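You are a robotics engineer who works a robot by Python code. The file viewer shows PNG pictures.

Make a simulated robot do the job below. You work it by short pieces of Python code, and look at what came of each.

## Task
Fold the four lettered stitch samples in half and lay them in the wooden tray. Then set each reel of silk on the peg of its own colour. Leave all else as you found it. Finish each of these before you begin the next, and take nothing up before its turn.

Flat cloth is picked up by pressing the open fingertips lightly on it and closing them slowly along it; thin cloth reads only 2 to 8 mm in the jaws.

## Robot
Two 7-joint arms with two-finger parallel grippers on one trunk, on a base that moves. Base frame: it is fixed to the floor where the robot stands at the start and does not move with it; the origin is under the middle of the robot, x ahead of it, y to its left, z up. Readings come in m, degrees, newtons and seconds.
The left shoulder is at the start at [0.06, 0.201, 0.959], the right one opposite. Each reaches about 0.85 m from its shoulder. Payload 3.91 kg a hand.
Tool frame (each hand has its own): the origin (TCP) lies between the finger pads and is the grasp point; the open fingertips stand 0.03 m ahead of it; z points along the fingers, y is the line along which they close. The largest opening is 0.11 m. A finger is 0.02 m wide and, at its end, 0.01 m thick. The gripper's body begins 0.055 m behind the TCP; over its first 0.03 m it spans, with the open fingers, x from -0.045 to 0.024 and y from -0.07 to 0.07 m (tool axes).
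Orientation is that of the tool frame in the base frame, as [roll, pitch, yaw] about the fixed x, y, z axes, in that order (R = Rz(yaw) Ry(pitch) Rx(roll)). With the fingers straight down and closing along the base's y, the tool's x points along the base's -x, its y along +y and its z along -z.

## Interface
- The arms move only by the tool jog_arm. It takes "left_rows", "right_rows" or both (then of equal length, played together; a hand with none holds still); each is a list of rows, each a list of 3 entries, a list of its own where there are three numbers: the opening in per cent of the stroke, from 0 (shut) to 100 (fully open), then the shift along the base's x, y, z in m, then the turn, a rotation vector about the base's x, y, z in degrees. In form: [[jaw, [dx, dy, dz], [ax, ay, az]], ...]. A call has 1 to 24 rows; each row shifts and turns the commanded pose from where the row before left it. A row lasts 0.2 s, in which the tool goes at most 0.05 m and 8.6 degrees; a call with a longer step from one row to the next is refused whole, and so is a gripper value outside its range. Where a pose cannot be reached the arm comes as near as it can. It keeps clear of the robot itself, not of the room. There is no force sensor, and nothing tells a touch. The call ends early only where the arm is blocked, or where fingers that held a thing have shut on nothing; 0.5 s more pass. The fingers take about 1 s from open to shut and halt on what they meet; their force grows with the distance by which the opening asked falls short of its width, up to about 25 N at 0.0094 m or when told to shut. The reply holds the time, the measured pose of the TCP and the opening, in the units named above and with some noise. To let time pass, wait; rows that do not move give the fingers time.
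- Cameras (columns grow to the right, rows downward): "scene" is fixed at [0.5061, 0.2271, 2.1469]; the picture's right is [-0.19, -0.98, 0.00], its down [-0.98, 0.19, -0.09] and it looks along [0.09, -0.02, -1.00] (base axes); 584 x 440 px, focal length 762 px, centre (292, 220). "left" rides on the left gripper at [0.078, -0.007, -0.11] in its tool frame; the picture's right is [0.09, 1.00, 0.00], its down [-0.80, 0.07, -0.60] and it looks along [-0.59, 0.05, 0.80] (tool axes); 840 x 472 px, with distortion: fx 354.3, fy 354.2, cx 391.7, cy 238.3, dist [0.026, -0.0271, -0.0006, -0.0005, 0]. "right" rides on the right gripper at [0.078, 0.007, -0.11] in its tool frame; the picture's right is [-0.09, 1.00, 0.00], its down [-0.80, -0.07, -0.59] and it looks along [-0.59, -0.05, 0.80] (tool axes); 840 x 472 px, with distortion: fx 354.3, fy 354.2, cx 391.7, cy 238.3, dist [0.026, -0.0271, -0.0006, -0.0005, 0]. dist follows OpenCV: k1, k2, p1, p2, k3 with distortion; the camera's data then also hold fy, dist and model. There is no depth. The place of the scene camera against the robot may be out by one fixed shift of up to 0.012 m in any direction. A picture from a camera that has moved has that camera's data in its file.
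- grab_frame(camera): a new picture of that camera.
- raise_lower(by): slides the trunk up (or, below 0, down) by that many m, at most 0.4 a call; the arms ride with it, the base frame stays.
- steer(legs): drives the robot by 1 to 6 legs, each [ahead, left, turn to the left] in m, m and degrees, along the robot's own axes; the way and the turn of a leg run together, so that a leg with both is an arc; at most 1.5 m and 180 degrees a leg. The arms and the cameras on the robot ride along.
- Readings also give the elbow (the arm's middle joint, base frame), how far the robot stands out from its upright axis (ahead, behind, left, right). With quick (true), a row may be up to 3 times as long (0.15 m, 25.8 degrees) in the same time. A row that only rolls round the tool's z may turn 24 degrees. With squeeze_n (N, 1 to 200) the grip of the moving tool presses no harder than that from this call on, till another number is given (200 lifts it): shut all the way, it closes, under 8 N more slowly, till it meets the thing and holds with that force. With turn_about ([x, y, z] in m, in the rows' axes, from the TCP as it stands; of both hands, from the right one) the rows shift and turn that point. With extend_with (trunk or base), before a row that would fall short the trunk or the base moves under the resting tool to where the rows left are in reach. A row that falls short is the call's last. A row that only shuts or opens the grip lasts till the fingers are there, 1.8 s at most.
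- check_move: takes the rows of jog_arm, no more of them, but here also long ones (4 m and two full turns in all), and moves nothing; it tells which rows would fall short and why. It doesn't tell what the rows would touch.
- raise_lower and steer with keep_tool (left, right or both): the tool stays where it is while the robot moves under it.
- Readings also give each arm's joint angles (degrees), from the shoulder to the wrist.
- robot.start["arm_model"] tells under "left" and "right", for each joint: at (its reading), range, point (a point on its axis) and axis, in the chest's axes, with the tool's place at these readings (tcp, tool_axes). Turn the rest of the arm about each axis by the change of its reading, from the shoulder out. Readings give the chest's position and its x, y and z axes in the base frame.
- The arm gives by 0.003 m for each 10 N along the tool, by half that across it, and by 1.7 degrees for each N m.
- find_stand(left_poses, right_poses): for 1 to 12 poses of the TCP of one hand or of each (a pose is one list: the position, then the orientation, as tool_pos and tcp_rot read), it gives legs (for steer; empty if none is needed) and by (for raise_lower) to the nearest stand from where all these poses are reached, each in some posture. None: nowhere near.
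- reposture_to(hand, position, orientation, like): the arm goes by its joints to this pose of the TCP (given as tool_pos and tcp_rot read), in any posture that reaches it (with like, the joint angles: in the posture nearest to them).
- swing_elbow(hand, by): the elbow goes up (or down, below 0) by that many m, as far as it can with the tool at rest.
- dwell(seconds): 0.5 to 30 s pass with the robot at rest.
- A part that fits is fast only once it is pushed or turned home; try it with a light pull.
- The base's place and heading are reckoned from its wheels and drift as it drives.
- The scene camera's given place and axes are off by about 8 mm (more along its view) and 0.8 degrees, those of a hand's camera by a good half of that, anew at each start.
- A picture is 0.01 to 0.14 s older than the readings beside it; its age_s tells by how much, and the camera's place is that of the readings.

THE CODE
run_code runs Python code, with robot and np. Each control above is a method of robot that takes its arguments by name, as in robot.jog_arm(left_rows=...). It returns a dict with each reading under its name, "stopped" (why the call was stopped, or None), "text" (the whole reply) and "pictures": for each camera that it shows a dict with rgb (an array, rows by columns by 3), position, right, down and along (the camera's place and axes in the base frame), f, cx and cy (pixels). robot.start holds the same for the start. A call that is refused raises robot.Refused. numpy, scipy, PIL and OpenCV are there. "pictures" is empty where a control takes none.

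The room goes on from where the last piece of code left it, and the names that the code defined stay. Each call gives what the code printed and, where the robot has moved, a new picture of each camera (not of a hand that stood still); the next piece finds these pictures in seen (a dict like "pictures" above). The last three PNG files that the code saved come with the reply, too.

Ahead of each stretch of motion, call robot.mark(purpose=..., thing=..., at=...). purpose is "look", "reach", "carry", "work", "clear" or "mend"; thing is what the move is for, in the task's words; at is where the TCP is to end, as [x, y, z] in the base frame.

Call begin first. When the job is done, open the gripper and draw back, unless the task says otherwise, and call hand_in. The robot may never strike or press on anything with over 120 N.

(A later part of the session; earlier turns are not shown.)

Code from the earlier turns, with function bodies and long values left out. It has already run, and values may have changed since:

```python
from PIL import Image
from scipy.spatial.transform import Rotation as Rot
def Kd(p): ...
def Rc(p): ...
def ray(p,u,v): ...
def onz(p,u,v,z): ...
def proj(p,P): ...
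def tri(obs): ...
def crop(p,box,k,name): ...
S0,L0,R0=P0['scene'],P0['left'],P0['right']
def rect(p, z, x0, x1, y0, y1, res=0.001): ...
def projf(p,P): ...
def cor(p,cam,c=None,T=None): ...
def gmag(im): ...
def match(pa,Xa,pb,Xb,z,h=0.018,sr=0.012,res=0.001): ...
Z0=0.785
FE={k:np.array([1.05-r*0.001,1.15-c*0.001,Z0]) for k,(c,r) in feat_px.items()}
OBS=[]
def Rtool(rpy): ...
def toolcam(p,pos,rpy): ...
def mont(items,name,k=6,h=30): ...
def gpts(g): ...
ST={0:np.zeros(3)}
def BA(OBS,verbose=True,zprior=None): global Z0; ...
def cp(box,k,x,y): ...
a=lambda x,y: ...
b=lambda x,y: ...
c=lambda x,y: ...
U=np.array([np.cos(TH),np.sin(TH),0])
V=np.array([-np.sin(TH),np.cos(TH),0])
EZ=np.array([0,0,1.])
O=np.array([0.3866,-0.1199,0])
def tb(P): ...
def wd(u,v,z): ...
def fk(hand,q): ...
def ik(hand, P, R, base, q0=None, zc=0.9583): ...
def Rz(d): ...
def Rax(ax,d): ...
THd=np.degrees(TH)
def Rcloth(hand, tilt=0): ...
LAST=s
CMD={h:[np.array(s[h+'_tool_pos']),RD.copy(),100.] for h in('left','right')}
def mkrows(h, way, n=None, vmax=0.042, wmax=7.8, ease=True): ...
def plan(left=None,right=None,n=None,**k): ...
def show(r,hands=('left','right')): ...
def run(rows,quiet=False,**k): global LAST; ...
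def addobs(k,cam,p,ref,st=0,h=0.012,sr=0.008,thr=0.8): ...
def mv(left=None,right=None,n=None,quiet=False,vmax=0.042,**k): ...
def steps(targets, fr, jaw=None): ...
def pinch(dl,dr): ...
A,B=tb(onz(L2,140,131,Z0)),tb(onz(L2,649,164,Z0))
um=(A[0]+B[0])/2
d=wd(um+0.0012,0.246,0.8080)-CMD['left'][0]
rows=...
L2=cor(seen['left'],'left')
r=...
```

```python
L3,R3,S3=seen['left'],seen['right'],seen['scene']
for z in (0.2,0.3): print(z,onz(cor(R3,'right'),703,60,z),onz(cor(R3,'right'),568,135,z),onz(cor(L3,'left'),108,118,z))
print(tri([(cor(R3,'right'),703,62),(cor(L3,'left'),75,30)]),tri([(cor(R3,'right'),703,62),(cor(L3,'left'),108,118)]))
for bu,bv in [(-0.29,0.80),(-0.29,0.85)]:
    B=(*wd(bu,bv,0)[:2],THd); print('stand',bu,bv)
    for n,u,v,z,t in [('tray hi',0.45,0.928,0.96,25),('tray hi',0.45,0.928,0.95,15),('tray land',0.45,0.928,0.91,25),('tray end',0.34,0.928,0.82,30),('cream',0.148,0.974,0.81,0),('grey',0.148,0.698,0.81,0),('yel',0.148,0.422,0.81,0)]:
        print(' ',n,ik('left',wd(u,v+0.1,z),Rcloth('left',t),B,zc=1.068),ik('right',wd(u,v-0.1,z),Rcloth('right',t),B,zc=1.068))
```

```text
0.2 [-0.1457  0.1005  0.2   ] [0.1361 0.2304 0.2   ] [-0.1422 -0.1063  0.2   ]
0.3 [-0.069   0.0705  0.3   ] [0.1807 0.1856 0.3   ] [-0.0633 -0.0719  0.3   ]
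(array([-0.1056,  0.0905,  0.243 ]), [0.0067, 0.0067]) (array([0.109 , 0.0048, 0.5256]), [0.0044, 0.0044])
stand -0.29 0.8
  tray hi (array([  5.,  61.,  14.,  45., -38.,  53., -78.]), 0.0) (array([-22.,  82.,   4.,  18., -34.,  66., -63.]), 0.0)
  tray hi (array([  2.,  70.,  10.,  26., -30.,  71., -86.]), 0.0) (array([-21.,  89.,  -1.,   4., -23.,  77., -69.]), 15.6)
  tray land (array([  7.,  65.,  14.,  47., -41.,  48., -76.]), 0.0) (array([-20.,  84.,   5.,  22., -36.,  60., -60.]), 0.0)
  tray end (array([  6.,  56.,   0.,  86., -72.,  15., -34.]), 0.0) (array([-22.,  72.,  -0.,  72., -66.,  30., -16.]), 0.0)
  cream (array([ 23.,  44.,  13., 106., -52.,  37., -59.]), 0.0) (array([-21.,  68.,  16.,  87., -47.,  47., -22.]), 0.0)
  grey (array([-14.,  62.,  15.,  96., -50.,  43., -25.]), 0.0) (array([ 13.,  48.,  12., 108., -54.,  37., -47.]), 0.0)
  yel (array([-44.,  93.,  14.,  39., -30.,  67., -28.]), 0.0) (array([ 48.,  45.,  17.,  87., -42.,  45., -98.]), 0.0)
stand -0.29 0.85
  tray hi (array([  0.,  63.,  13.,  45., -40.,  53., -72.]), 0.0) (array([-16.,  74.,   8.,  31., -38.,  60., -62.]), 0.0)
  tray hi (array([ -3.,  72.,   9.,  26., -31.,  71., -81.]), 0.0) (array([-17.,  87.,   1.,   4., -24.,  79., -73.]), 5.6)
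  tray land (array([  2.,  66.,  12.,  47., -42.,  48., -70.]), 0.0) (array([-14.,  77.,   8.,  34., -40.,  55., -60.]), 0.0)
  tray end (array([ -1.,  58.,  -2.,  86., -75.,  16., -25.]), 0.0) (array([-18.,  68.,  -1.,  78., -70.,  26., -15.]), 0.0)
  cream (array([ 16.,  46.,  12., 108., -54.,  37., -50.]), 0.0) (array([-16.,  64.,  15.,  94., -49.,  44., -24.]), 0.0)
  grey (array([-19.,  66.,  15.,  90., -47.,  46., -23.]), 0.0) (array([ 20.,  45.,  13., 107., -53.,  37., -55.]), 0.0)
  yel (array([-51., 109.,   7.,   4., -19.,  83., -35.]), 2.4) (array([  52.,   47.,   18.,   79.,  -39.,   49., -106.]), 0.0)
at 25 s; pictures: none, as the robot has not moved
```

```python
def drive(bu,bv,hd=THd,**k):
    global LAST
    x,y,h=LAST['robot x, y, heading']; G=wd(bu,bv,0); dt=hd-h
    d=Rz(-(h+dt/2))@(G-[x,y,0]); a=np.radians(dt)/2
    if abs(a)>1e-6: d=d*a/np.sin(a)
    r=robot.steer(legs=[[float(d[0]),float(d[1]),float(dt)]],**k); LAST=r
    x2,y2,h2=r['robot x, y, heading']; Z=Rz(h2-h)
    for hh in CMD:
        if k.get('keep_tool') in(hh,'both'): continue
        CMD[hh][0]=Z@(CMD[hh][0]-[x,y,0])+[x2,y2,0]; CMD[hh][1]=Z@CMD[hh][1]
    show(r); print('base in table coords',tb([x2,y2,0])); return r
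LAST=r
robot.mark(purpose='carry',thing='folded red stitch sample to the wooden tray',at=wd(0.345,1.028,0.82).tolist())
r=drive(-0.28,0.87)
print(tb(r['left_tool_pos']),tb(r['right_tool_pos']))
```

```text
left [0.7434 0.8667 0.9711] err mm [-5.3 -0.5  1.1] deg [-0.1 -0.1  0.6] gap 0.0024 q [-4.5, 46.1, 15.5, 76.9, -33.1, 67.6, -63.0]
  right [0.7125 0.6678 0.9704] err mm [-3.6 -2.1  0.4] deg [-0.1 -0.1  0.6] gap 0.0024 q [-8.2, 45.7, 14.2, 79.6, -32.3, 66.2, -50.8]
  t 29.4 stopped None base [0.1853, 0.7995, -4.6]
base in table coords [-0.2738  0.9005  0.    ]
[0.2772 1.0118 0.9711] [0.2622 0.8111 0.9704]
at 29 s; pictures: scene, right, left
```

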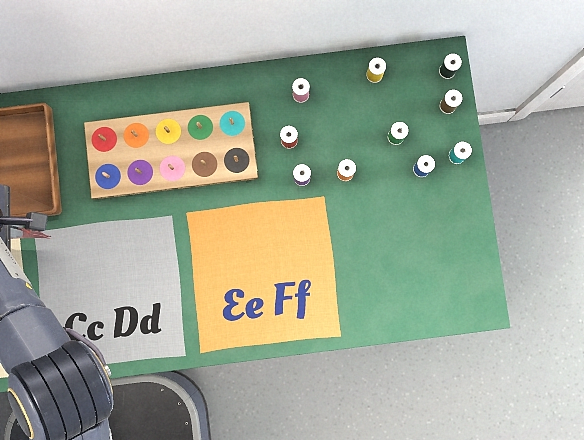

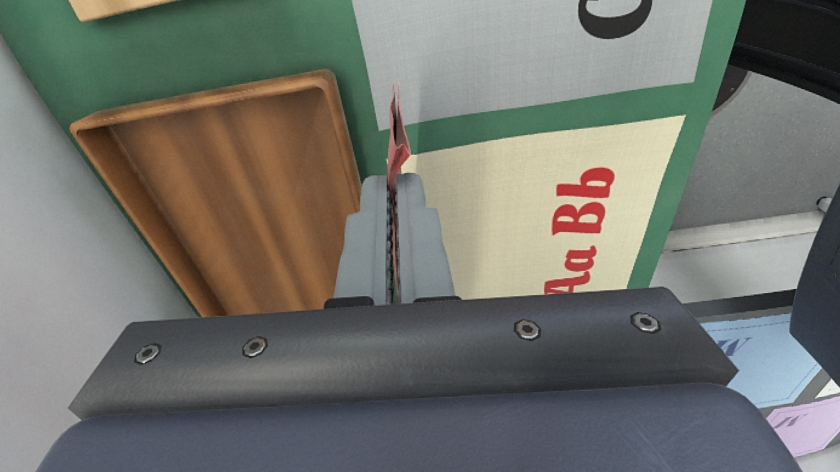

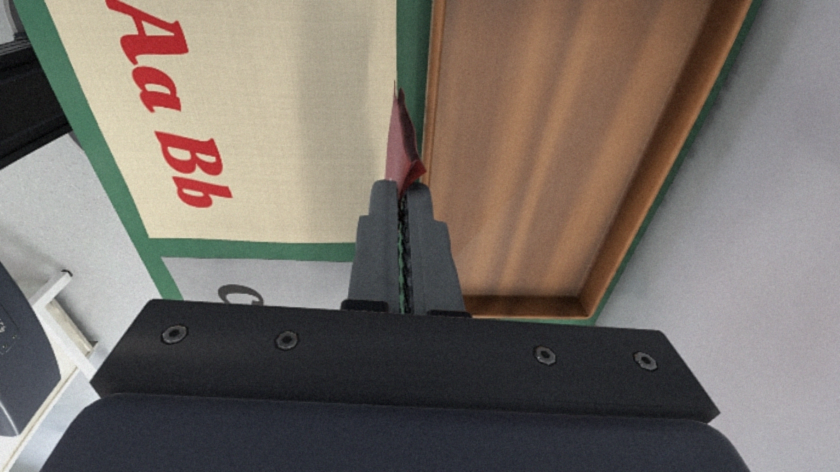

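```python
L4,R4,S4=seen['left'],seen['right'],seen['scene']
ST[1]=np.zeros(3)
Sc=cor(S0,'scene')
FE['crm_nr']=onz(Sc,30.3,375.7,Z0); OBS.append(('crm_nr','scene',S0,projf(Sc,FE['crm_nr'])[0][0],0))
for k in ['gry_nl','crm_nr','gry_fl']: addobs(k,'right',R4,Sc,st=1,h=0.012,sr=0.02)
for k in ['gry_nl','crm_nr']: addobs(k,'left',L4,Sc,st=1,h=0.012,sr=0.02)
A=rect(cor(L4,'left'),Z0,0.4,1.05,0.5,1.05,0.001);B=rect(cor(R4,'right'),Z0,0.4,1.05,0.5,1.05,0.001);C=rect(Sc,Z0,0.4,1.05,0.5,1.05,0.001)
Image.fromarray(np.hstack([A,B,C])).save('a.png')
```

```text
gry_nl right [ 4.8 14. ] 0.99
crm_nr right [ 4.7 13.9] 0.98
gry_fl right [ 4.9 14. ] 0.62
gry_nl left [ 5.1 14.1] 0.99
crm_nr left [ 4.7 13.8] 0.98
at 29 s; pictures: a.png
```

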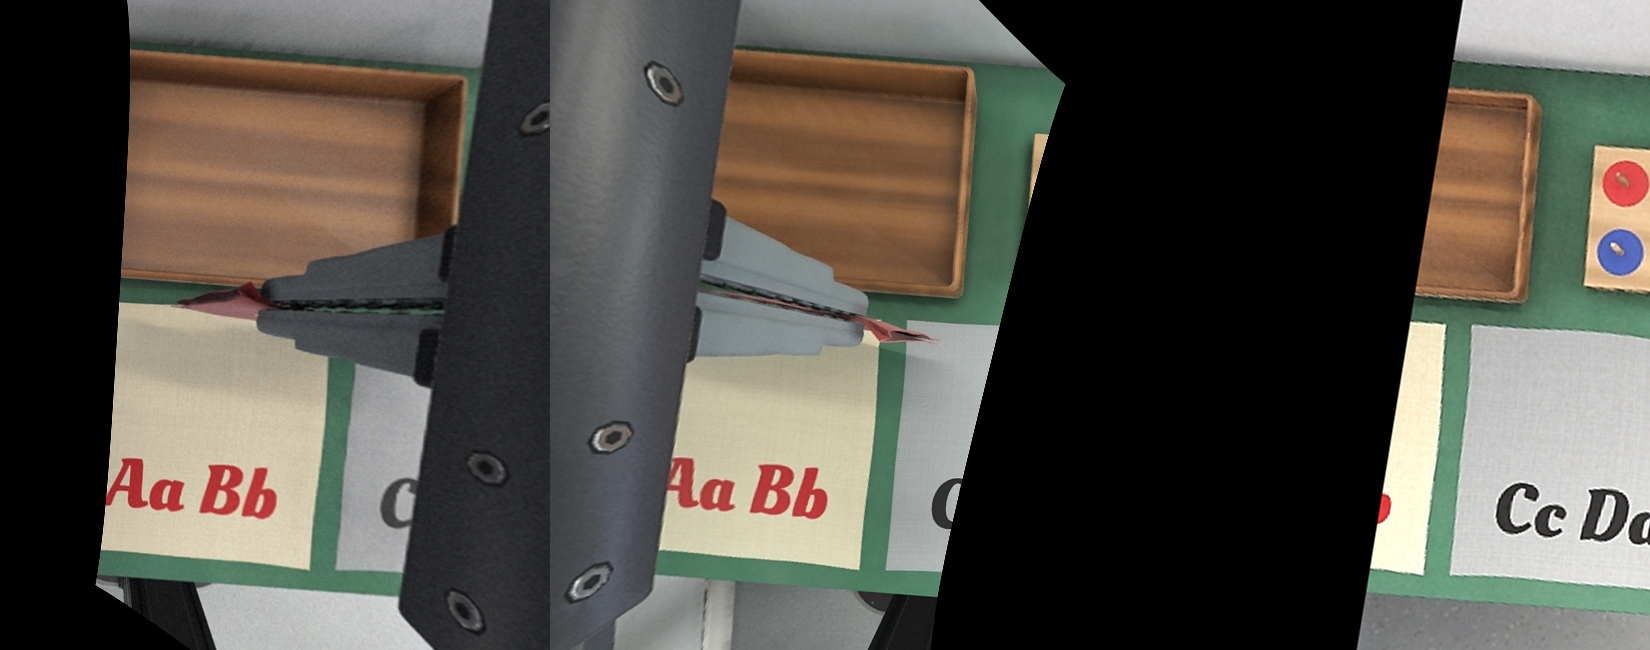

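```python
O0,U0,V0,TH0=O.copy(),U.copy(),V.copy(),THd
def tbw(P): P=np.array(P); return np.array([(P-O0)@U0,(P-O0)@V0,P[2]])
def wdw(u,v,z): return O0+u*U0+v*V0+z*EZ
def setdrift(T):
    # world = Rz(T2) told + (T0,T1)
    global O,U,V,THd,TW
    TW=np.array(T); Zi=Rz(-np.degrees(T[2])); O=Zi@(O0-[T[0],T[1],0]); U=Zi@U0; V=Zi@V0; THd=TH0-np.degrees(T[2])
setdrift([-0.0049,-0.014,0]); ST[1]=TW.copy()
l4,r4=cor(L4,'left'),cor(R4,'right')
mont([(r4,95,135),(r4,320,90),(l4,585,305),(l4,440,100)],'a.png',k=6,h=32)
for h in('left','right'): print(tb(LAST[h+'_tool_pos']))
```

```text
[0.2735 0.9975 0.9711]
[0.2585 0.7968 0.9704]
at 29 s; pictures: a.png
```

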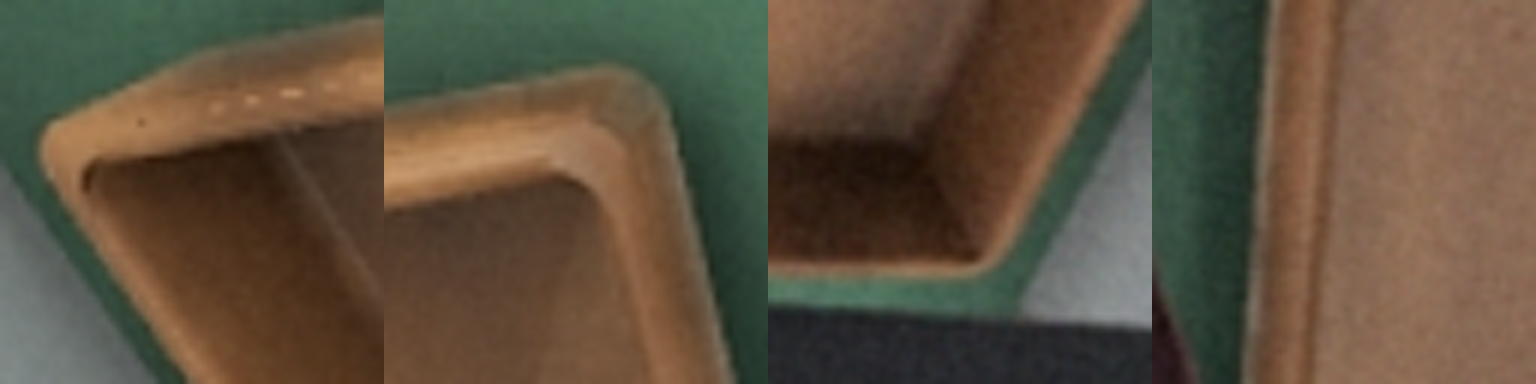

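```python
def mp(i,c,x,y,k=6,h=32): return c[0]-h+(x-i*2*h*k+.5)/k-.5, c[1]-h+(y+.5)/k-.5
X,e=tri([(r4,*mp(0,(95,135),82,172)),(l4,*mp(2,(585,305),985,262))]); print('inner rim far right',tb(X),e); zr=X[2]
for z in (0.780,0.785,0.79):
    print(z,'floor corner',tb(onz(l4,*mp(2,(585,305),925,140),z)),'far wall foot',tb(onz(r4,*mp(0,(95,135),330,215),z)))
print('near right inner rim',tb(onz(r4,*mp(1,(320,90),590,178),zr)),'near wall',tb(onz(l4,*mp(3,(440,100),1325,190),zr)),tb(onz(l4,*mp(3,(440,100),1265,190),zr)))
print('far rim at left', tb(onz(l4,751,2,zr)),'wall foot',tb(onz(l4,762,0,Z0)),tb(onz(l4,594,325,Z0)),tb(onz(r4,2,38,Z0)))
# hanging length of cloth
for p,h,uv in((cor(L3,'left'),'left',[(394,80),(405,88)]),(cor(R3,'right'),'right',[(393,83),(400,83)])):
    for q in uv:
        o,d=ray(p,*q); o=tbw(o); d=np.array([d@U0,d@V0,d[2]]); v=0.271 if h=='left' else 0.021
        print(h,o+d*(v-o[1])/d[1])
```

```text
inner rim far right [0.4938 0.7765 0.8144] [0.0001, 0.0001]
0.78 floor corner [0.4987 0.7728 0.78  ] far wall foot [0.4949 0.7952 0.78  ]
0.785 floor corner [0.4948 0.7779 0.785 ] far wall foot [0.4907 0.794  0.785 ]
0.79 floor corner [0.491 0.783 0.79 ] far wall foot [0.4865 0.7928 0.79  ]
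near right inner rim [0.3045 0.7758 0.8144] near wall [0.3031 1.0058 0.8144] [0.2959 1.0057 0.8144]
far rim at left [0.4966 1.071  0.8144] wall foot [0.5341 1.0721 0.7802] [0.5358 0.7206 0.7802] [0.5374 0.7079 0.7802]
left [0.1441 0.271  0.8334]
left [0.1507 0.271  0.8502]
right [0.1453 0.021  0.848 ]
right [0.1412 0.021  0.8496]
at 29 s; pictures: none, as the robot has not moved
```

```python
def tipway(h,pts,vc=0.928,half=0.1):
    out=[]
    for u,z,t,j in pts:
        R=Rcloth(h,t); out.append((wd(u,vc+(half if h=='left' else -half),z)-0.03*R[:,2],R,j))
    return out
def laypts(zf,ue=0.476,l=0.098,T=35):
    up=[(0.38,0.945,18,0),(ue-0.008,0.935,28,0),(ue-0.004,zf+l+0.004,30,0)]
    dn=[(ue-0.022,zf+l-0.010,31,0),(ue-0.05,zf+l-0.032,33,0),(ue-0.08,zf+l-0.060,T,0),(ue-l-0.003,zf+0.016,T,0)]
    return up,dn
up,dn=laypts(0.785)
x,y,hd=LAST['robot x, y, heading']
for zc in(1.068,1.02):
    print(zc); q={h:LAST[h+'_joint angles'] for h in CMD}
    for p in up+dn:
        o=[]
        for h in CMD:
            P,R,_=tipway(h,[p])[0]; q[h],e=ik(h,P,R,(x,y,hd),q[h],zc); o+= [q[h],e]
        print(np.round(p,3),*o)
rows=plan(left=tipway('left',up+dn),right=tipway('right',up+dn)); print(len(rows['left_rows'])); print(robot.check_move(**rows)['text'])
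```

```text
1.068
[ 0.38   0.945 18.     0.   ] [ -3.  50.  12.  68. -40.  53. -62.] 0.0 [-12.  56.  11.  63. -41.  57. -54.] 0.0
[ 0.468  0.935 28.     0.   ] [ -3.  61.  11.  52. -43.  48. -64.] 0.0 [-12.  66.  10.  46. -44.  51. -58.] 0.0
[ 0.472  0.887 30.     0.   ] [ -3.  64.   8.  55. -46.  39. -61.] 0.0 [-11.  70.   7.  49. -47.  43. -54.] 0.0
[ 0.454  0.873 31.     0.   ] [ -3.  62.   5.  63. -48.  33. -55.] 0.0 [-12.  67.   4.  57. -49.  37. -48.] 0.0
[ 0.426  0.851 33.     0.   ] [ -7.  59.  -3.  74. -52.  23. -45.] 0.0 [-16.  65.  -3.  69. -53.  28. -37.] 0.0
[ 0.396  0.823 35.     0.   ] [-17.  61. -19.  83. -53.   8. -34.] 0.0 [-24.  65. -17.  78. -57.  15. -23.] 0.0
[ 0.375  0.801 35.     0.   ] [-23.  64. -29.  88. -50.   0. -30.] 0.0 [-30.  68. -25.  83. -56.   8. -16.] 0.0
1.02
[ 0.38   0.945 18.     0.   ] [ -4.  47.  13.  65. -38.  60. -64.] 0.0 [-13.  53.  13.  59. -39.  63. -56.] 0.0
[ 0.468  0.935 28.     0.   ] [ -5.  58.  12.  49. -41.  54. -67.] 0.0 [-13.  64.  11.  42. -43.  57. -61.] 0.0
[ 0.472  0.887 30.     0.   ] [ -4.  60.  10.  54. -43.  45. -63.] 0.0 [-12.  66.   9.  47. -45.  49. -56.] 0.0
[ 0.454  0.873 31.     0.   ] [ -4.  58.   7.  62. -45.  39. -58.] 0.0 [-13.  63.   6.  56. -47.  43. -51.] 0.0
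[ 0.426  0.851 33.     0.   ] [ -7.  54.   1.  74. -50.  28. -49.] 0.0 [-15.  60.   0.  69. -51.  33. -41.] 0.0
[ 0.396  0.823 35.     0.   ] [-13.  54. -11.  84. -54.  16. -37.] 0.0 [-22.  59. -10.  79. -57.  22. -28.] 0.0
[ 0.375  0.801 35.     0.   ] [-19.  55. -20.  89. -55.   8. -31.] 0.0 [-26.  60. -17.  84. -59.  16. -20.] 0.0
11
every row is in reach
at 29 s; pictures: scene
```

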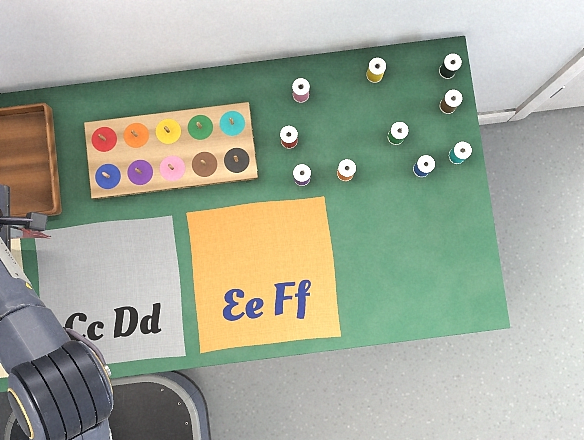

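```python
def trunk(by,**k):
    global LAST
    r=robot.raise_lower(by=by,**k); LAST=r
    for h in CMD:
        if k.get('keep_tool') not in(h,'both'): CMD[h][0]=CMD[h][0]+[0,0,by]
    show(r); print(r['chest position']); return r
def tipmove(pts,vc=0.928,half=0.1,**k): return mv(tipway('left',pts,vc,half),tipway('right',pts,vc,half),**k)
# take the commanded poses afresh from the readings after the drive
for h in CMD: CMD[h][0]=np.array(LAST[h+'_tool_pos'])+[0.001,0.0005,-0.0005]; CMD[h][1]=Rz(-0.3)@Rtool(LAST[h+'_tcp_rot'])
r=tipmove([(0.470,0.955,30,0)],vmax=0.032)
r=trunk(-0.06)
for h in CMD: print(h,tb(np.array(r[h+'_tool_pos'])+0.03*Rtool(r[h+'_tcp_rot'])[:,2]))
```

```text
left [0.9254 0.882  0.9816] err mm [-1.4 -0.7  0.6] deg [ 0.1 -0.1  0.1] gap 0.0025 q [-4.2, 57.5, 10.2, 54.7, -43.2, 46.2, -63.4]
  right [0.9105 0.6837 0.9818] err mm [-0.4  0.4  0.8] deg [-0.1  0.   0.1] gap 0.0024 q [-12.9, 63.5, 9.2, 48.3, -44.9, 50.4, -56.2]
  t 31.5 stopped None base [0.1853, 0.7996, -4.6]
  left [0.9256 0.8826 0.9222] err mm [-1.2 -0.1  1.2] deg [-0.  -0.1  0.1] gap 0.0025 q [-3.8, 57.7, 11.1, 54.5, -44.0, 46.5, -63.2]
  right [0.9095 0.6838 0.9227] err mm [-1.4  0.5  1.7] deg [0.  0.1 0.1] gap 0.0024 q [-12.5, 63.4, 10.2, 48.5, -45.8, 50.7, -55.8]
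  t 32.9 stopped None base [0.1853, 0.7996, -4.6]
[0.1863, 0.7959, 1.0089]
left [0.4689 1.0278 0.8962]
right [0.4685 0.8284 0.8967]
at 33 s; pictures: scene, right, left
```

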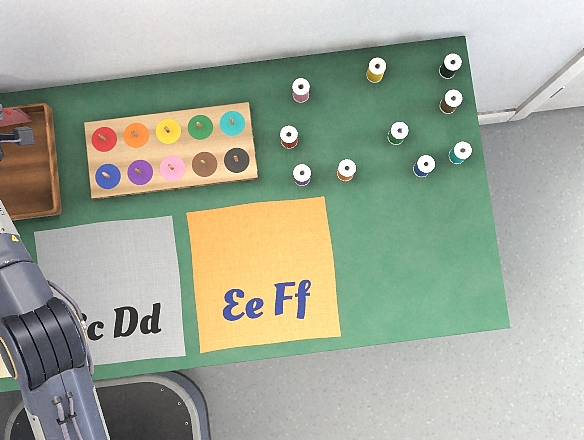

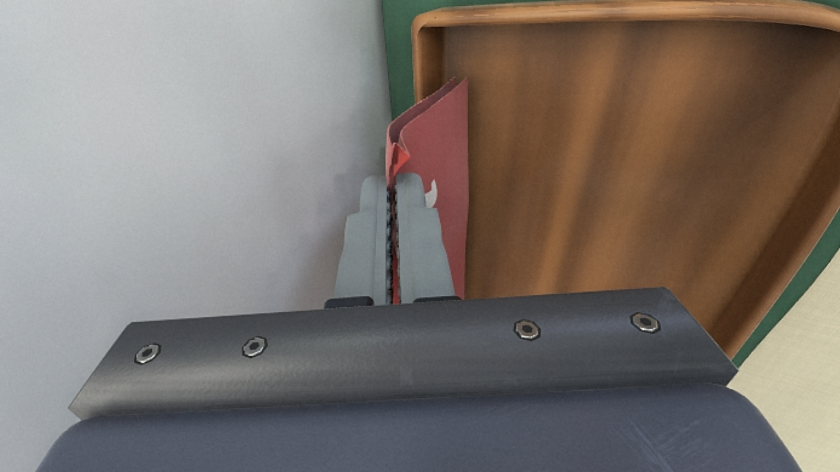

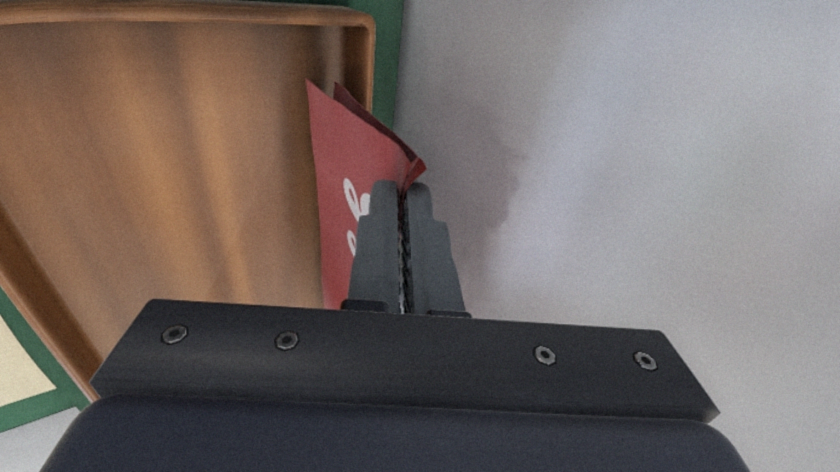

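```python
def onv(p,uv,v):
    o,d=ray(p,*uv); o=tb(o); d=np.array([d@U,d@V,d[2]]); return o+d*(v-o[1])/d[1]
l,rr=cor(seen['left'],'left'),cor(seen['right'],'right')
print(onv(l,(306,78),1.053),onv(l,(335,82),1.053),onv(rr,(467,77),0.803),onv(rr,(455,77),0.803))
r=tipmove([(0.460,0.881,30,0),(0.436,0.860,30,0),(0.406,0.835,30,0),(0.382,0.811,30,0),(0.368,0.799,30,0)],vmax=0.017)
for h in CMD: print(h,tb(np.array(r[h+'_tool_pos'])+0.03*Rtool(r[h+'_tcp_rot'])[:,2]))
```

```text
[0.4659 1.053  0.789 ] [0.4798 1.053  0.7999] [0.4712 0.803  0.8019] [0.4781 0.803  0.8028]
  left [0.8239 0.8906 0.8262] err mm [-1.2 -0.2  1.2] deg [-0.  -0.1  0.1] gap 0.0025 q [-10.0, 51.4, -5.2, 87.5, -55.8, 20.8, -38.3]
  right [0.8082 0.6926 0.8257] err mm [-1.   1.2  0.7] deg [0.  0.1 0.1] gap 0.0024 q [-19.1, 57.1, -4.5, 82.6, -57.0, 26.5, -28.7]
  t 36.3 stopped None base [0.1853, 0.7996, -4.6]
left [0.3669 1.0277 0.8002]
right [0.3669 0.8291 0.7997]
at 36 s; pictures: scene, right, left
```

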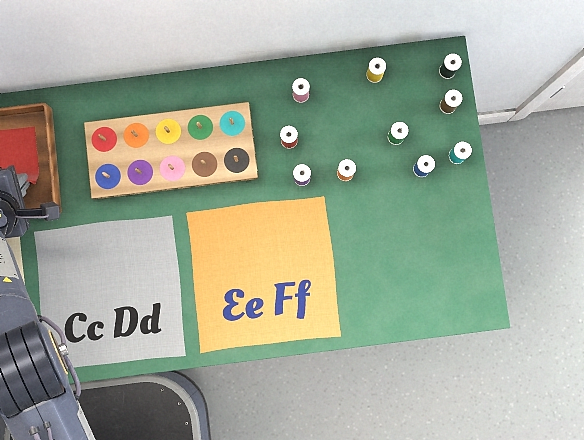

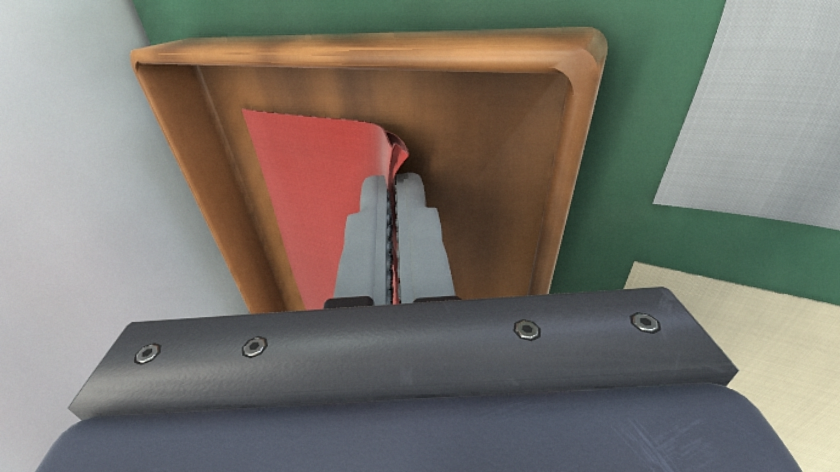

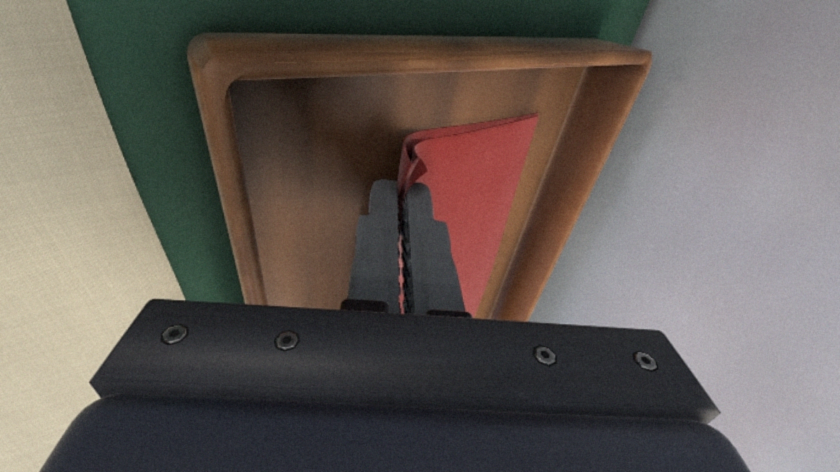

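```python
robot.mark(purpose='clear',thing='red stitch sample in the tray',at=wd(0.30,1.035,0.885).tolist())
def release(z0,u0=0.368,vc=0.928):
    rows={}
    for h in CMD:
        seq=[(-0.001,0.0005,14),(-0.001,0.0005,14),(-0.001,0.0005,14),(-0.006,0.001,14),(-0.008,0.002,14),(-0.007,0.005,14),(-0.006,0.010,14),(-0.009,0.017,16),(-0.012,0.018,22)]
        rows[h+'_rows']=[[j,(du*U+dz*EZ).tolist(),[0,0,0]] for du,dz,j in seq]
    return rows
r=run(release(0.799))
```

```text
left [0.7728 0.8948 0.8795] err mm [-1.5 -0.   0. ] deg [-0.   0.   0.3] gap 0.0244 q [-14.3, 39.7, -6.2, 99.1, -55.6, 22.8, -36.2]
  right [0.7573 0.6961 0.8801] err mm [-1.1  0.6  0.6] deg [0.  0.2 0.1] gap 0.0244 q [-23.9, 45.8, -5.1, 94.2, -56.7, 28.6, -26.0]
  t 38.6 stopped None base [0.1853, 0.7996, -4.6]
at 39 s; pictures: scene, right, left
```

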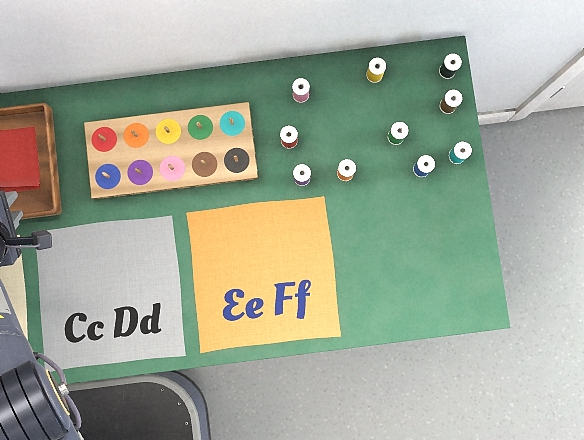

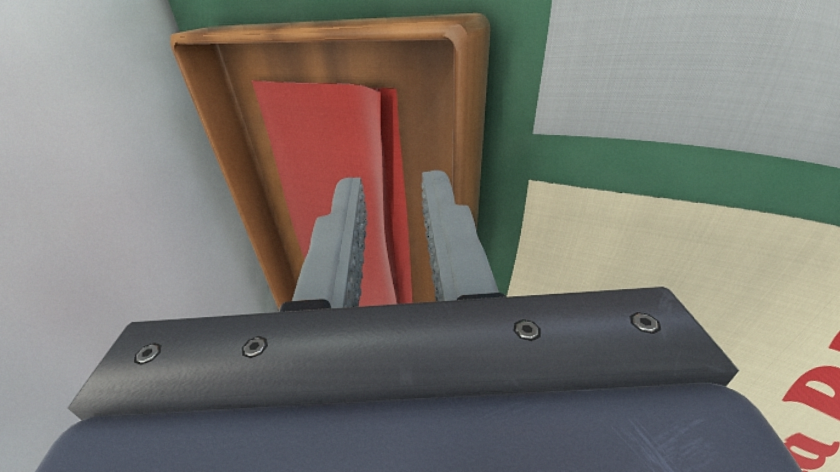

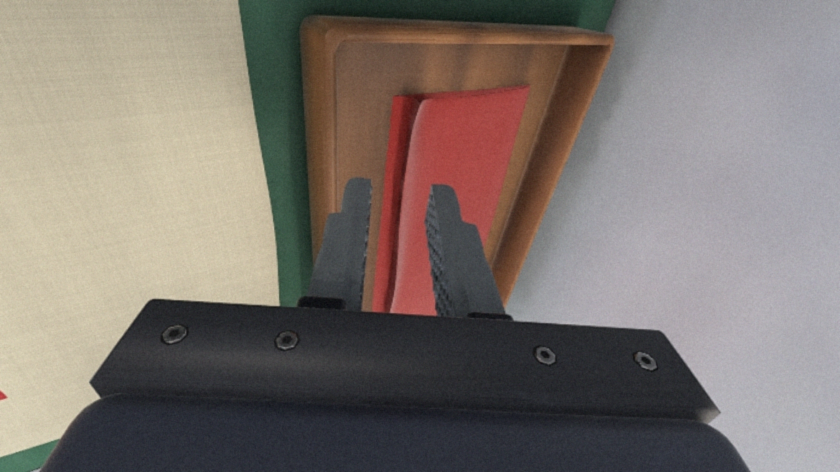

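```python
L5,R5,S5=seen['left'],seen['right'],seen['scene']
l,rr=cor(L5,'left'),cor(R5,'right')
for p,uvs in((l,[(530,86),(393,96),(420,100),(374,305)]),(rr,[(253,80),(398,89),(380,88),(412,298)])):
    print([tb(onz(p,*q,0.788)) for q in uvs])
crop(L5,(350,60,550,320),5,'a.png');crop(R5,(240,60,440,320),5,'b.png');crop(S5,(0,95,80,225),8,'c.png')
```

```text
[array([0.4609, 1.0533, 0.788 ]), array([0.3487, 1.0524, 0.788 ]), array([0.3677, 1.0491, 0.788 ]), array([0.3492, 0.879 , 0.788 ])]
[array([0.4631, 0.8034, 0.788 ]), array([0.3478, 0.8039, 0.788 ]), array([0.3595, 0.8039, 0.788 ]), array([0.3488, 0.9708, 0.788 ])]
at 39 s; pictures: a.png, b.png, c.png
```

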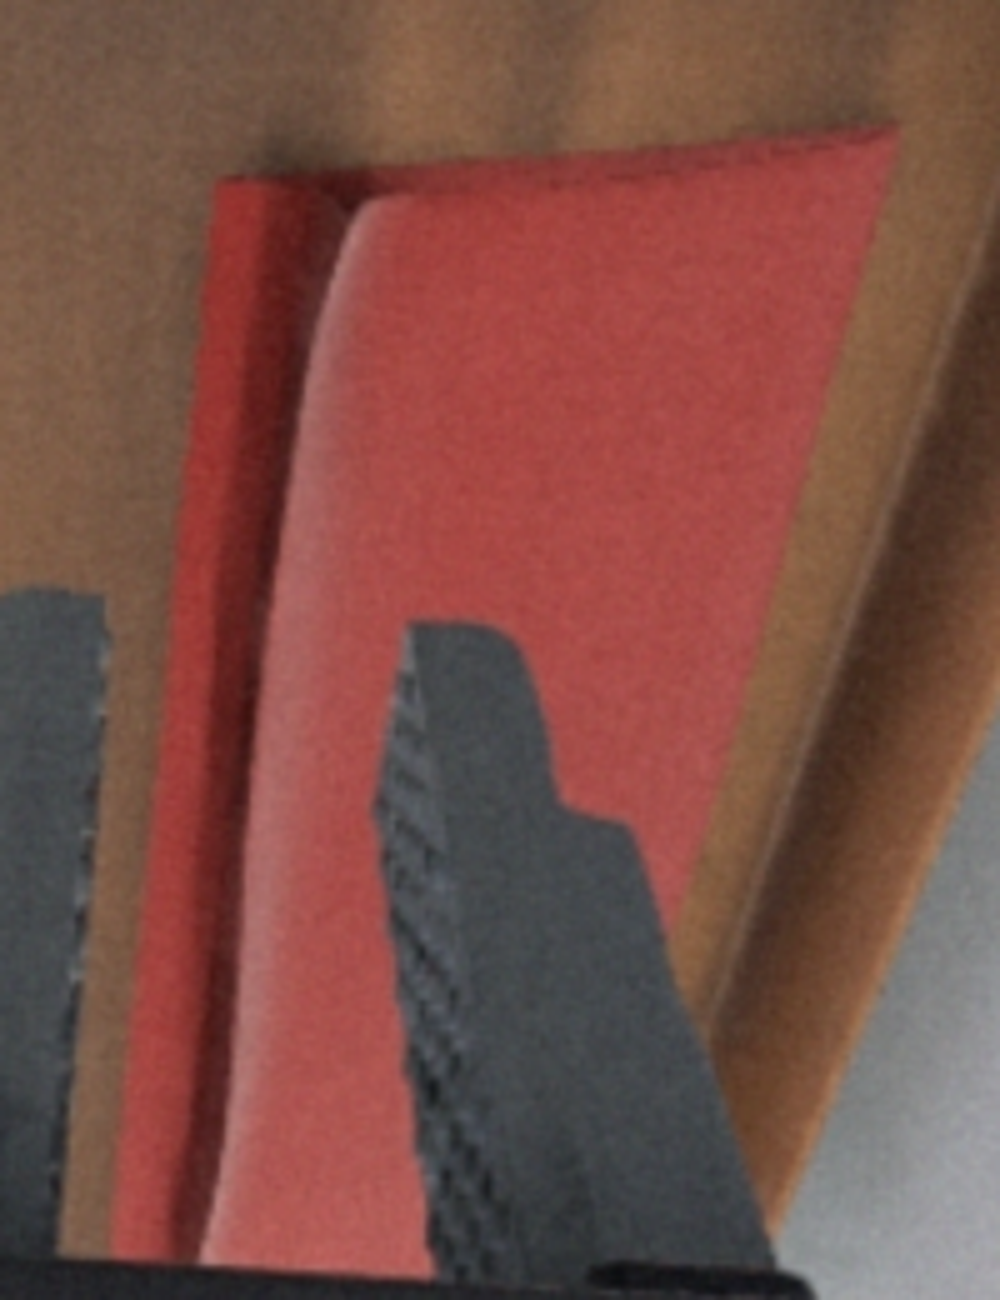

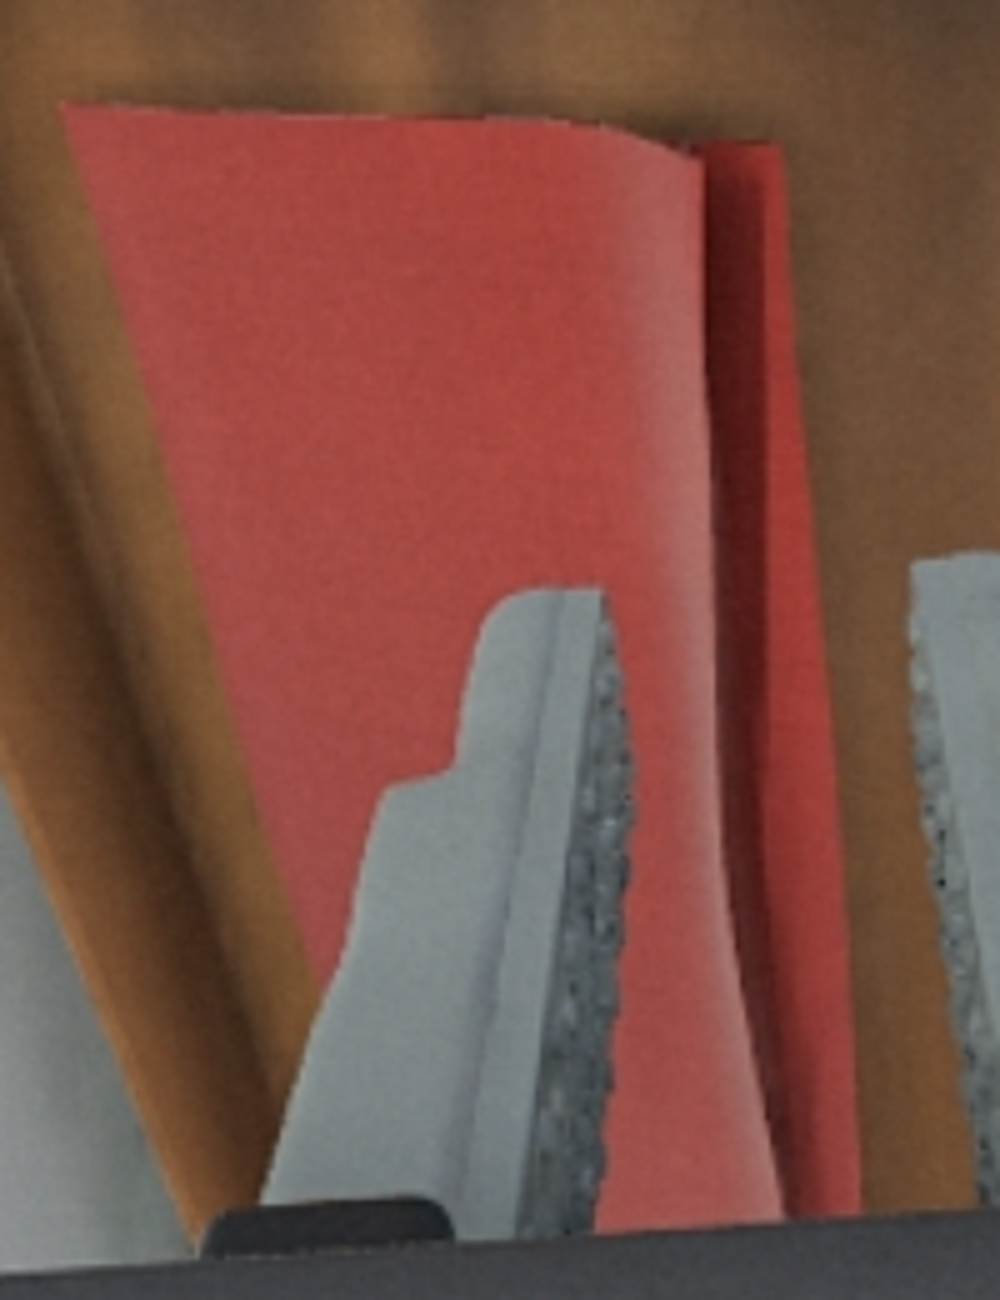

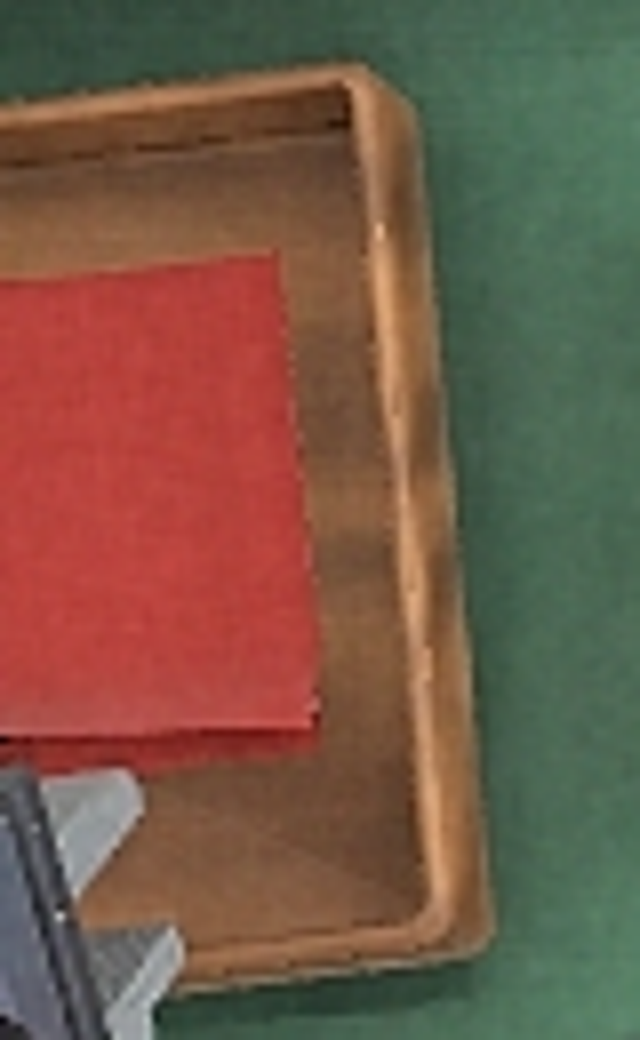

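```python
def tow(p):  # scene picture into told coordinates
    q=cor(p,'scene'); Zi=Rz(-np.degrees(TW[2])); q.update(position=Zi@(q['position']-[TW[0],TW[1],0]),right=Zi@q['right'],down=Zi@q['down'],along=Zi@q['along']); return q
sc=tow(S5)
for n,A,B in [('far corner',(sc,*cp((0,95),8,278,250)),(rr,*cp((240,60),5,60,100))),('ridge',(sc,*cp((0,95),8,313,727)),(rr,*cp((240,60),5,703,157))),('lip',(sc,*cp((0,95),8,320,750)),(rr,*cp((240,60),5,782,146)))]:
    X,e=tri([A,B]); print(n,tb(X),e)
robot.mark(purpose='reach',thing='cream stitch sample Aa Bb',at=wd(0.149,1.075,0.808).tolist())
r=tipmove([(0.149,0.83,0,33)],vc=0.975,vmax=0.04)
```

```text
far corner [0.4654 0.8029 0.787 ] [0.0005, 0.0005]
ridge [0.3535 0.8018 0.7972] [0.001, 0.001]
lip [0.3502 0.804  0.7857] [0.0006, 0.0006]
  left [0.6246 0.9531 0.8607] err mm [-0.9 -0.8  0.7] deg [-0.2 -0.2  0.4] gap 0.0364 q [1.3, 30.3, 7.5, 110.7, -33.7, 46.1, -59.5]
  right [0.6088 0.7552 0.8599] err mm [-0.8  0.7 -0.1] deg [-0.  -0.2  0.3] gap 0.0364 q [-20.9, 44.8, 10.8, 100.5, -33.3, 50.5, -35.9]
  t 40.9 stopped None base [0.1853, 0.7996, -4.6]
at 41 s; pictures: scene, right, left
```

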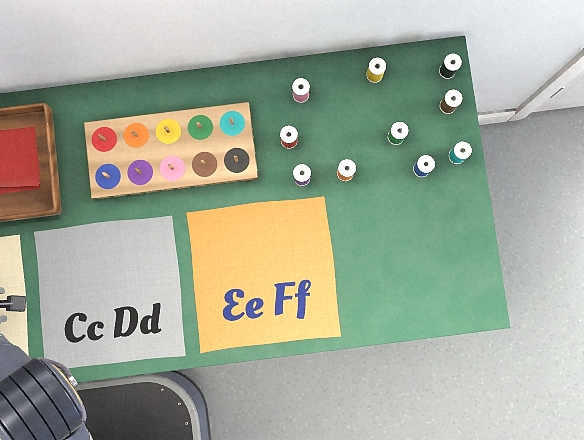

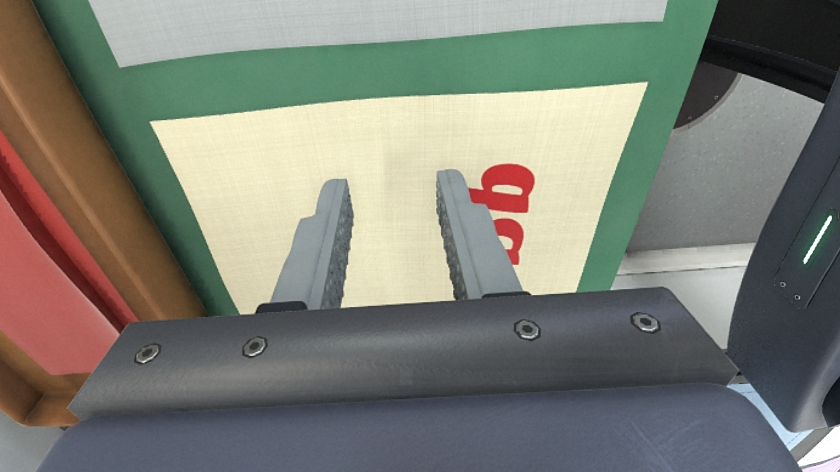

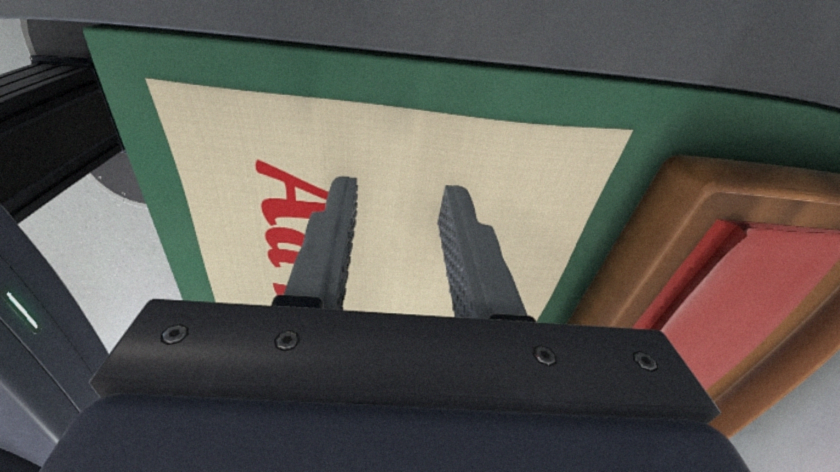

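```python
def corners(lu,ru,pics=None):
    pics=pics or seen
    l,rr=cor(pics['left'],'left'),cor(pics['right'],'right')
    A=[tb(onz(l,*q,Z0)) for q in lu];B=[tb(onz(rr,*q,Z0)) for q in ru]
    print('left',A,'mid',np.mean(A,0),'tcp',tb(LAST['left_tool_pos'])); print('right',B,'mid',np.mean(B,0),'tcp',tb(LAST['right_tool_pos']))
    return np.mean(A,0),np.mean(B,0)
L6,R6=seen['left'],seen['right']
A,B=corners([(145,78),(633,129)],[(648,82),(149,122)])
def press_pinch(A,B,j0=33,zl=0.8080,zr=0.8088):
    vc=(A[1]+B[1])/2; T={}
    for h,M,sg,z in(('left',A,1,zl),('right',B,-1,zr)):
        e=np.array(LAST[h+'_tool_pos'])-CMD[h][0]; e[2]=0
        T[h]=wd(M[0],vc+0.1*sg,z)-e
    rows=steps(T,[18,18,9,4,2])
    for h in CMD:
        # take out the tilt that the readings show, on the way down
        e=-np.degrees(Rot.from_matrix(Rtool(LAST[h+'_tcp_rot'])@Rcloth(h).T).as_rotvec())*0.6
        rows[h+'_rows'][0][2]=e.tolist()
        seq=[j0,j0]+[j for j in(29,24,19,14,7) if j<j0-3]+[0,0,0]
        rows[h+'_rows']+=[[j,[0,0,-0.0001],[0,0,0]] for j in seq]
    return run(rows)
r=press_pinch(A,B)
```

```text
left [array([0.0221, 1.1008, 0.7802]), array([0.273 , 1.0995, 0.7802])] mid [0.1476 1.1001 0.7802] tcp [0.1482 1.0742 0.8607]
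right [array([0.0205, 0.8524, 0.7802]), array([0.2729, 0.8509, 0.7802])] mid [0.1467 0.8517 0.7802] tcp [0.1482 0.8757 0.8599]
  left [0.6245 0.9549 0.811 ] err mm [-0.5 -0.7  4. ] deg [ 0.3 -0.2  0.1] gap 0.0079 q [1.2, 37.2, 4.1, 111.5, -38.6, 38.6, -56.3]
  right [0.6075 0.7555 0.8119] err mm [-0.7  0.7  4.1] deg [ 0.2 -0.3  0.3] gap 0.0083 q [-20.7, 50.5, 8.1, 101.5, -36.4, 43.5, -33.6]
  t 49.1 stopped None base [0.1853, 0.7996, -4.6]
at 49 s; pictures: scene, right, left
```

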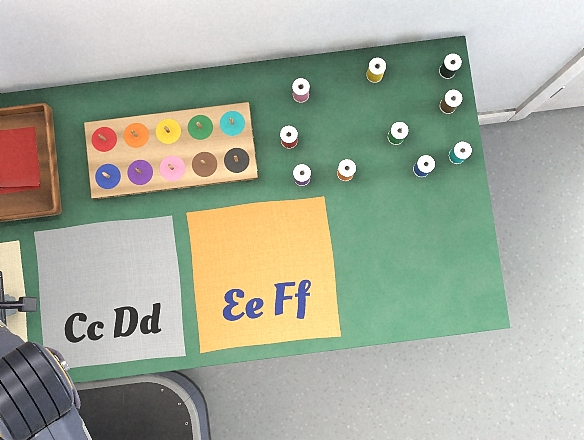

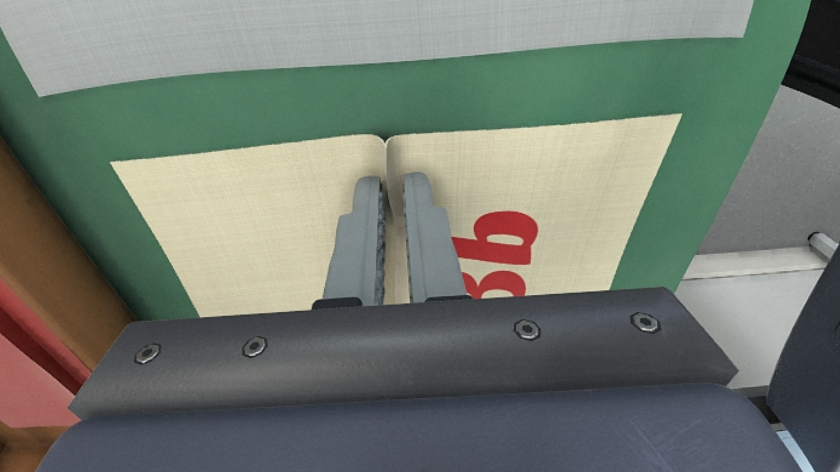

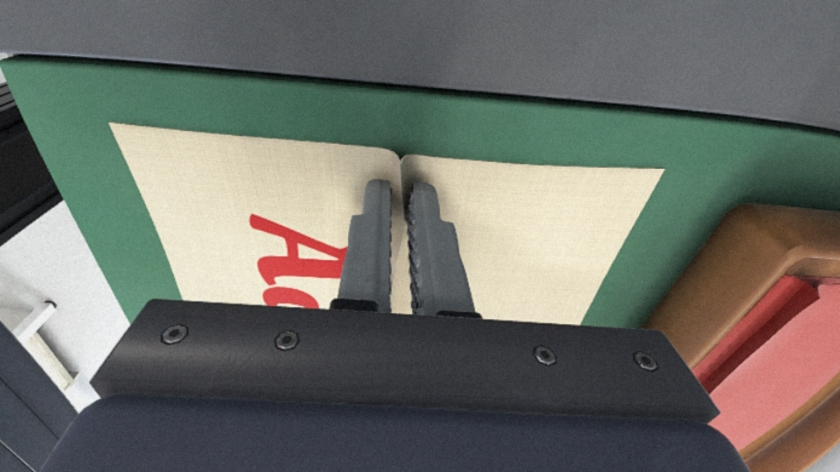

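```python
A,B=corners([(108,123),(665,169)],[(682,114),(110,162)])
g=robot.grab_frame(camera='left'); print(g['text'])
mont([(seen['left'],402,200),(seen['right'],390,190),(g['pictures']['left'],402,200)],'m1.png',k=4,h=70)
```

```text
left [array([0.0329, 1.1001, 0.7802]), array([0.2591, 1.1004, 0.7802])] mid [0.146  1.1002 0.7802] tcp [0.1479 1.076  0.811 ]
right [array([0.034 , 0.8521, 0.7802]), array([0.2621, 0.8522, 0.7802])] mid [0.148  0.8522 0.7802] tcp [0.1468 0.8758 0.8119]
taken
at 49 s; pictures: none, as the robot has not moved
```

View /workdir/runs/start0/m1.png

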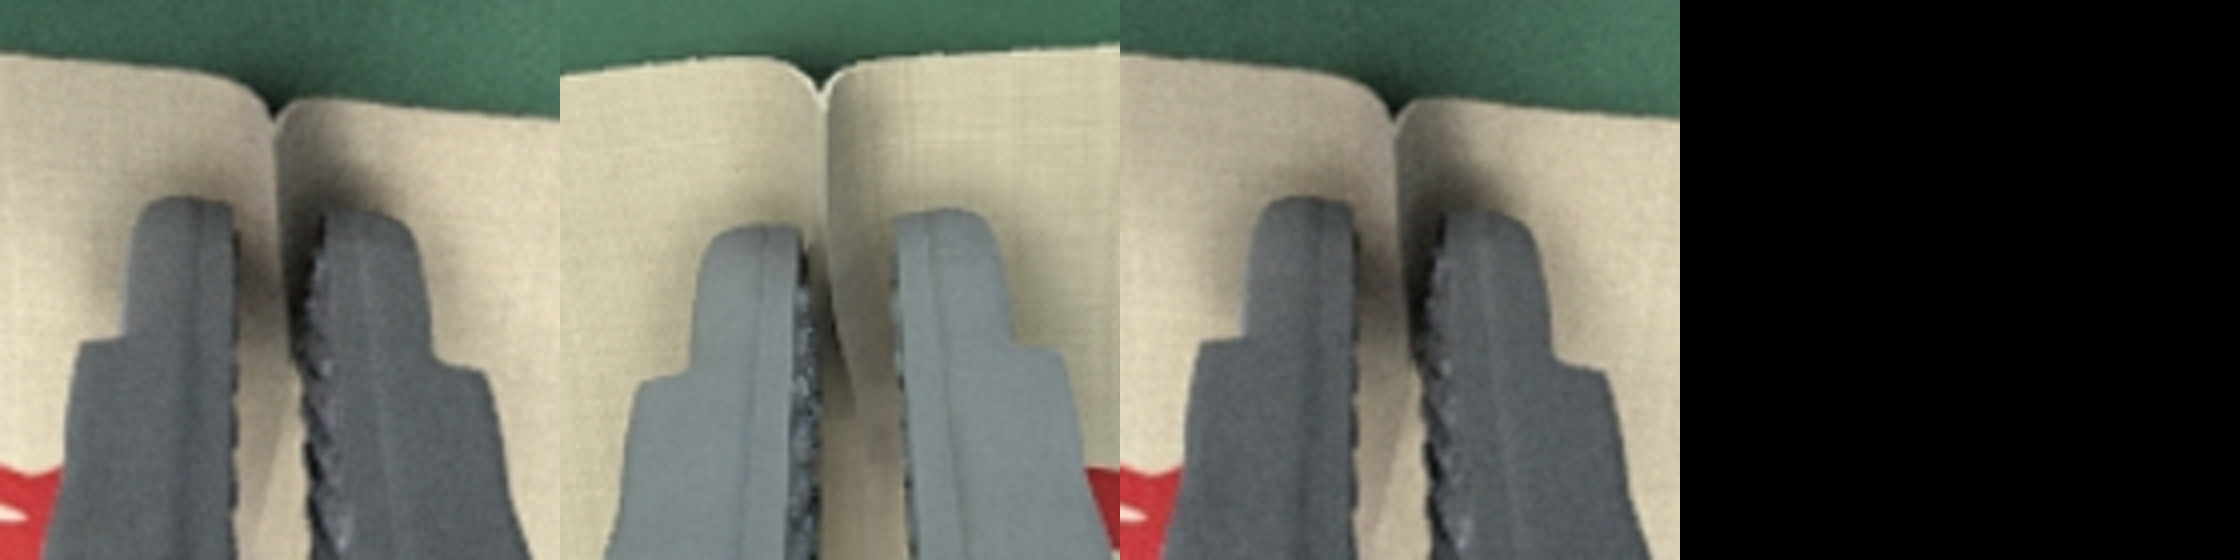

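```python
robot.mark(purpose='work',thing='fold the cream stitch sample by lifting its middle line',at=wd(0.148,1.076,0.96).tolist())
r=run({h+'_rows':[[0,[0,0,d],[0,0,0]] for d in(0.0015,0.0012,0.001,0.0007)] for h in CMD})
```

```text
left [0.6244 0.9551 0.8118] err mm [-0.6 -0.5  0.4] deg [ 0.2 -0.1  0.3] gap 0.0021 q [1.2, 36.8, 4.1, 111.7, -38.4, 38.7, -56.3]
  right [0.607  0.7549 0.8124] err mm [-1.2  0.1  0.2] deg [ 0.2 -0.2  0.3] gap 0.0019 q [-20.7, 50.2, 8.1, 101.8, -36.3, 43.5, -33.6]
  t 50.2 stopped None base [0.1853, 0.7996, -4.6]
at 50 s; pictures: scene, right, left
```

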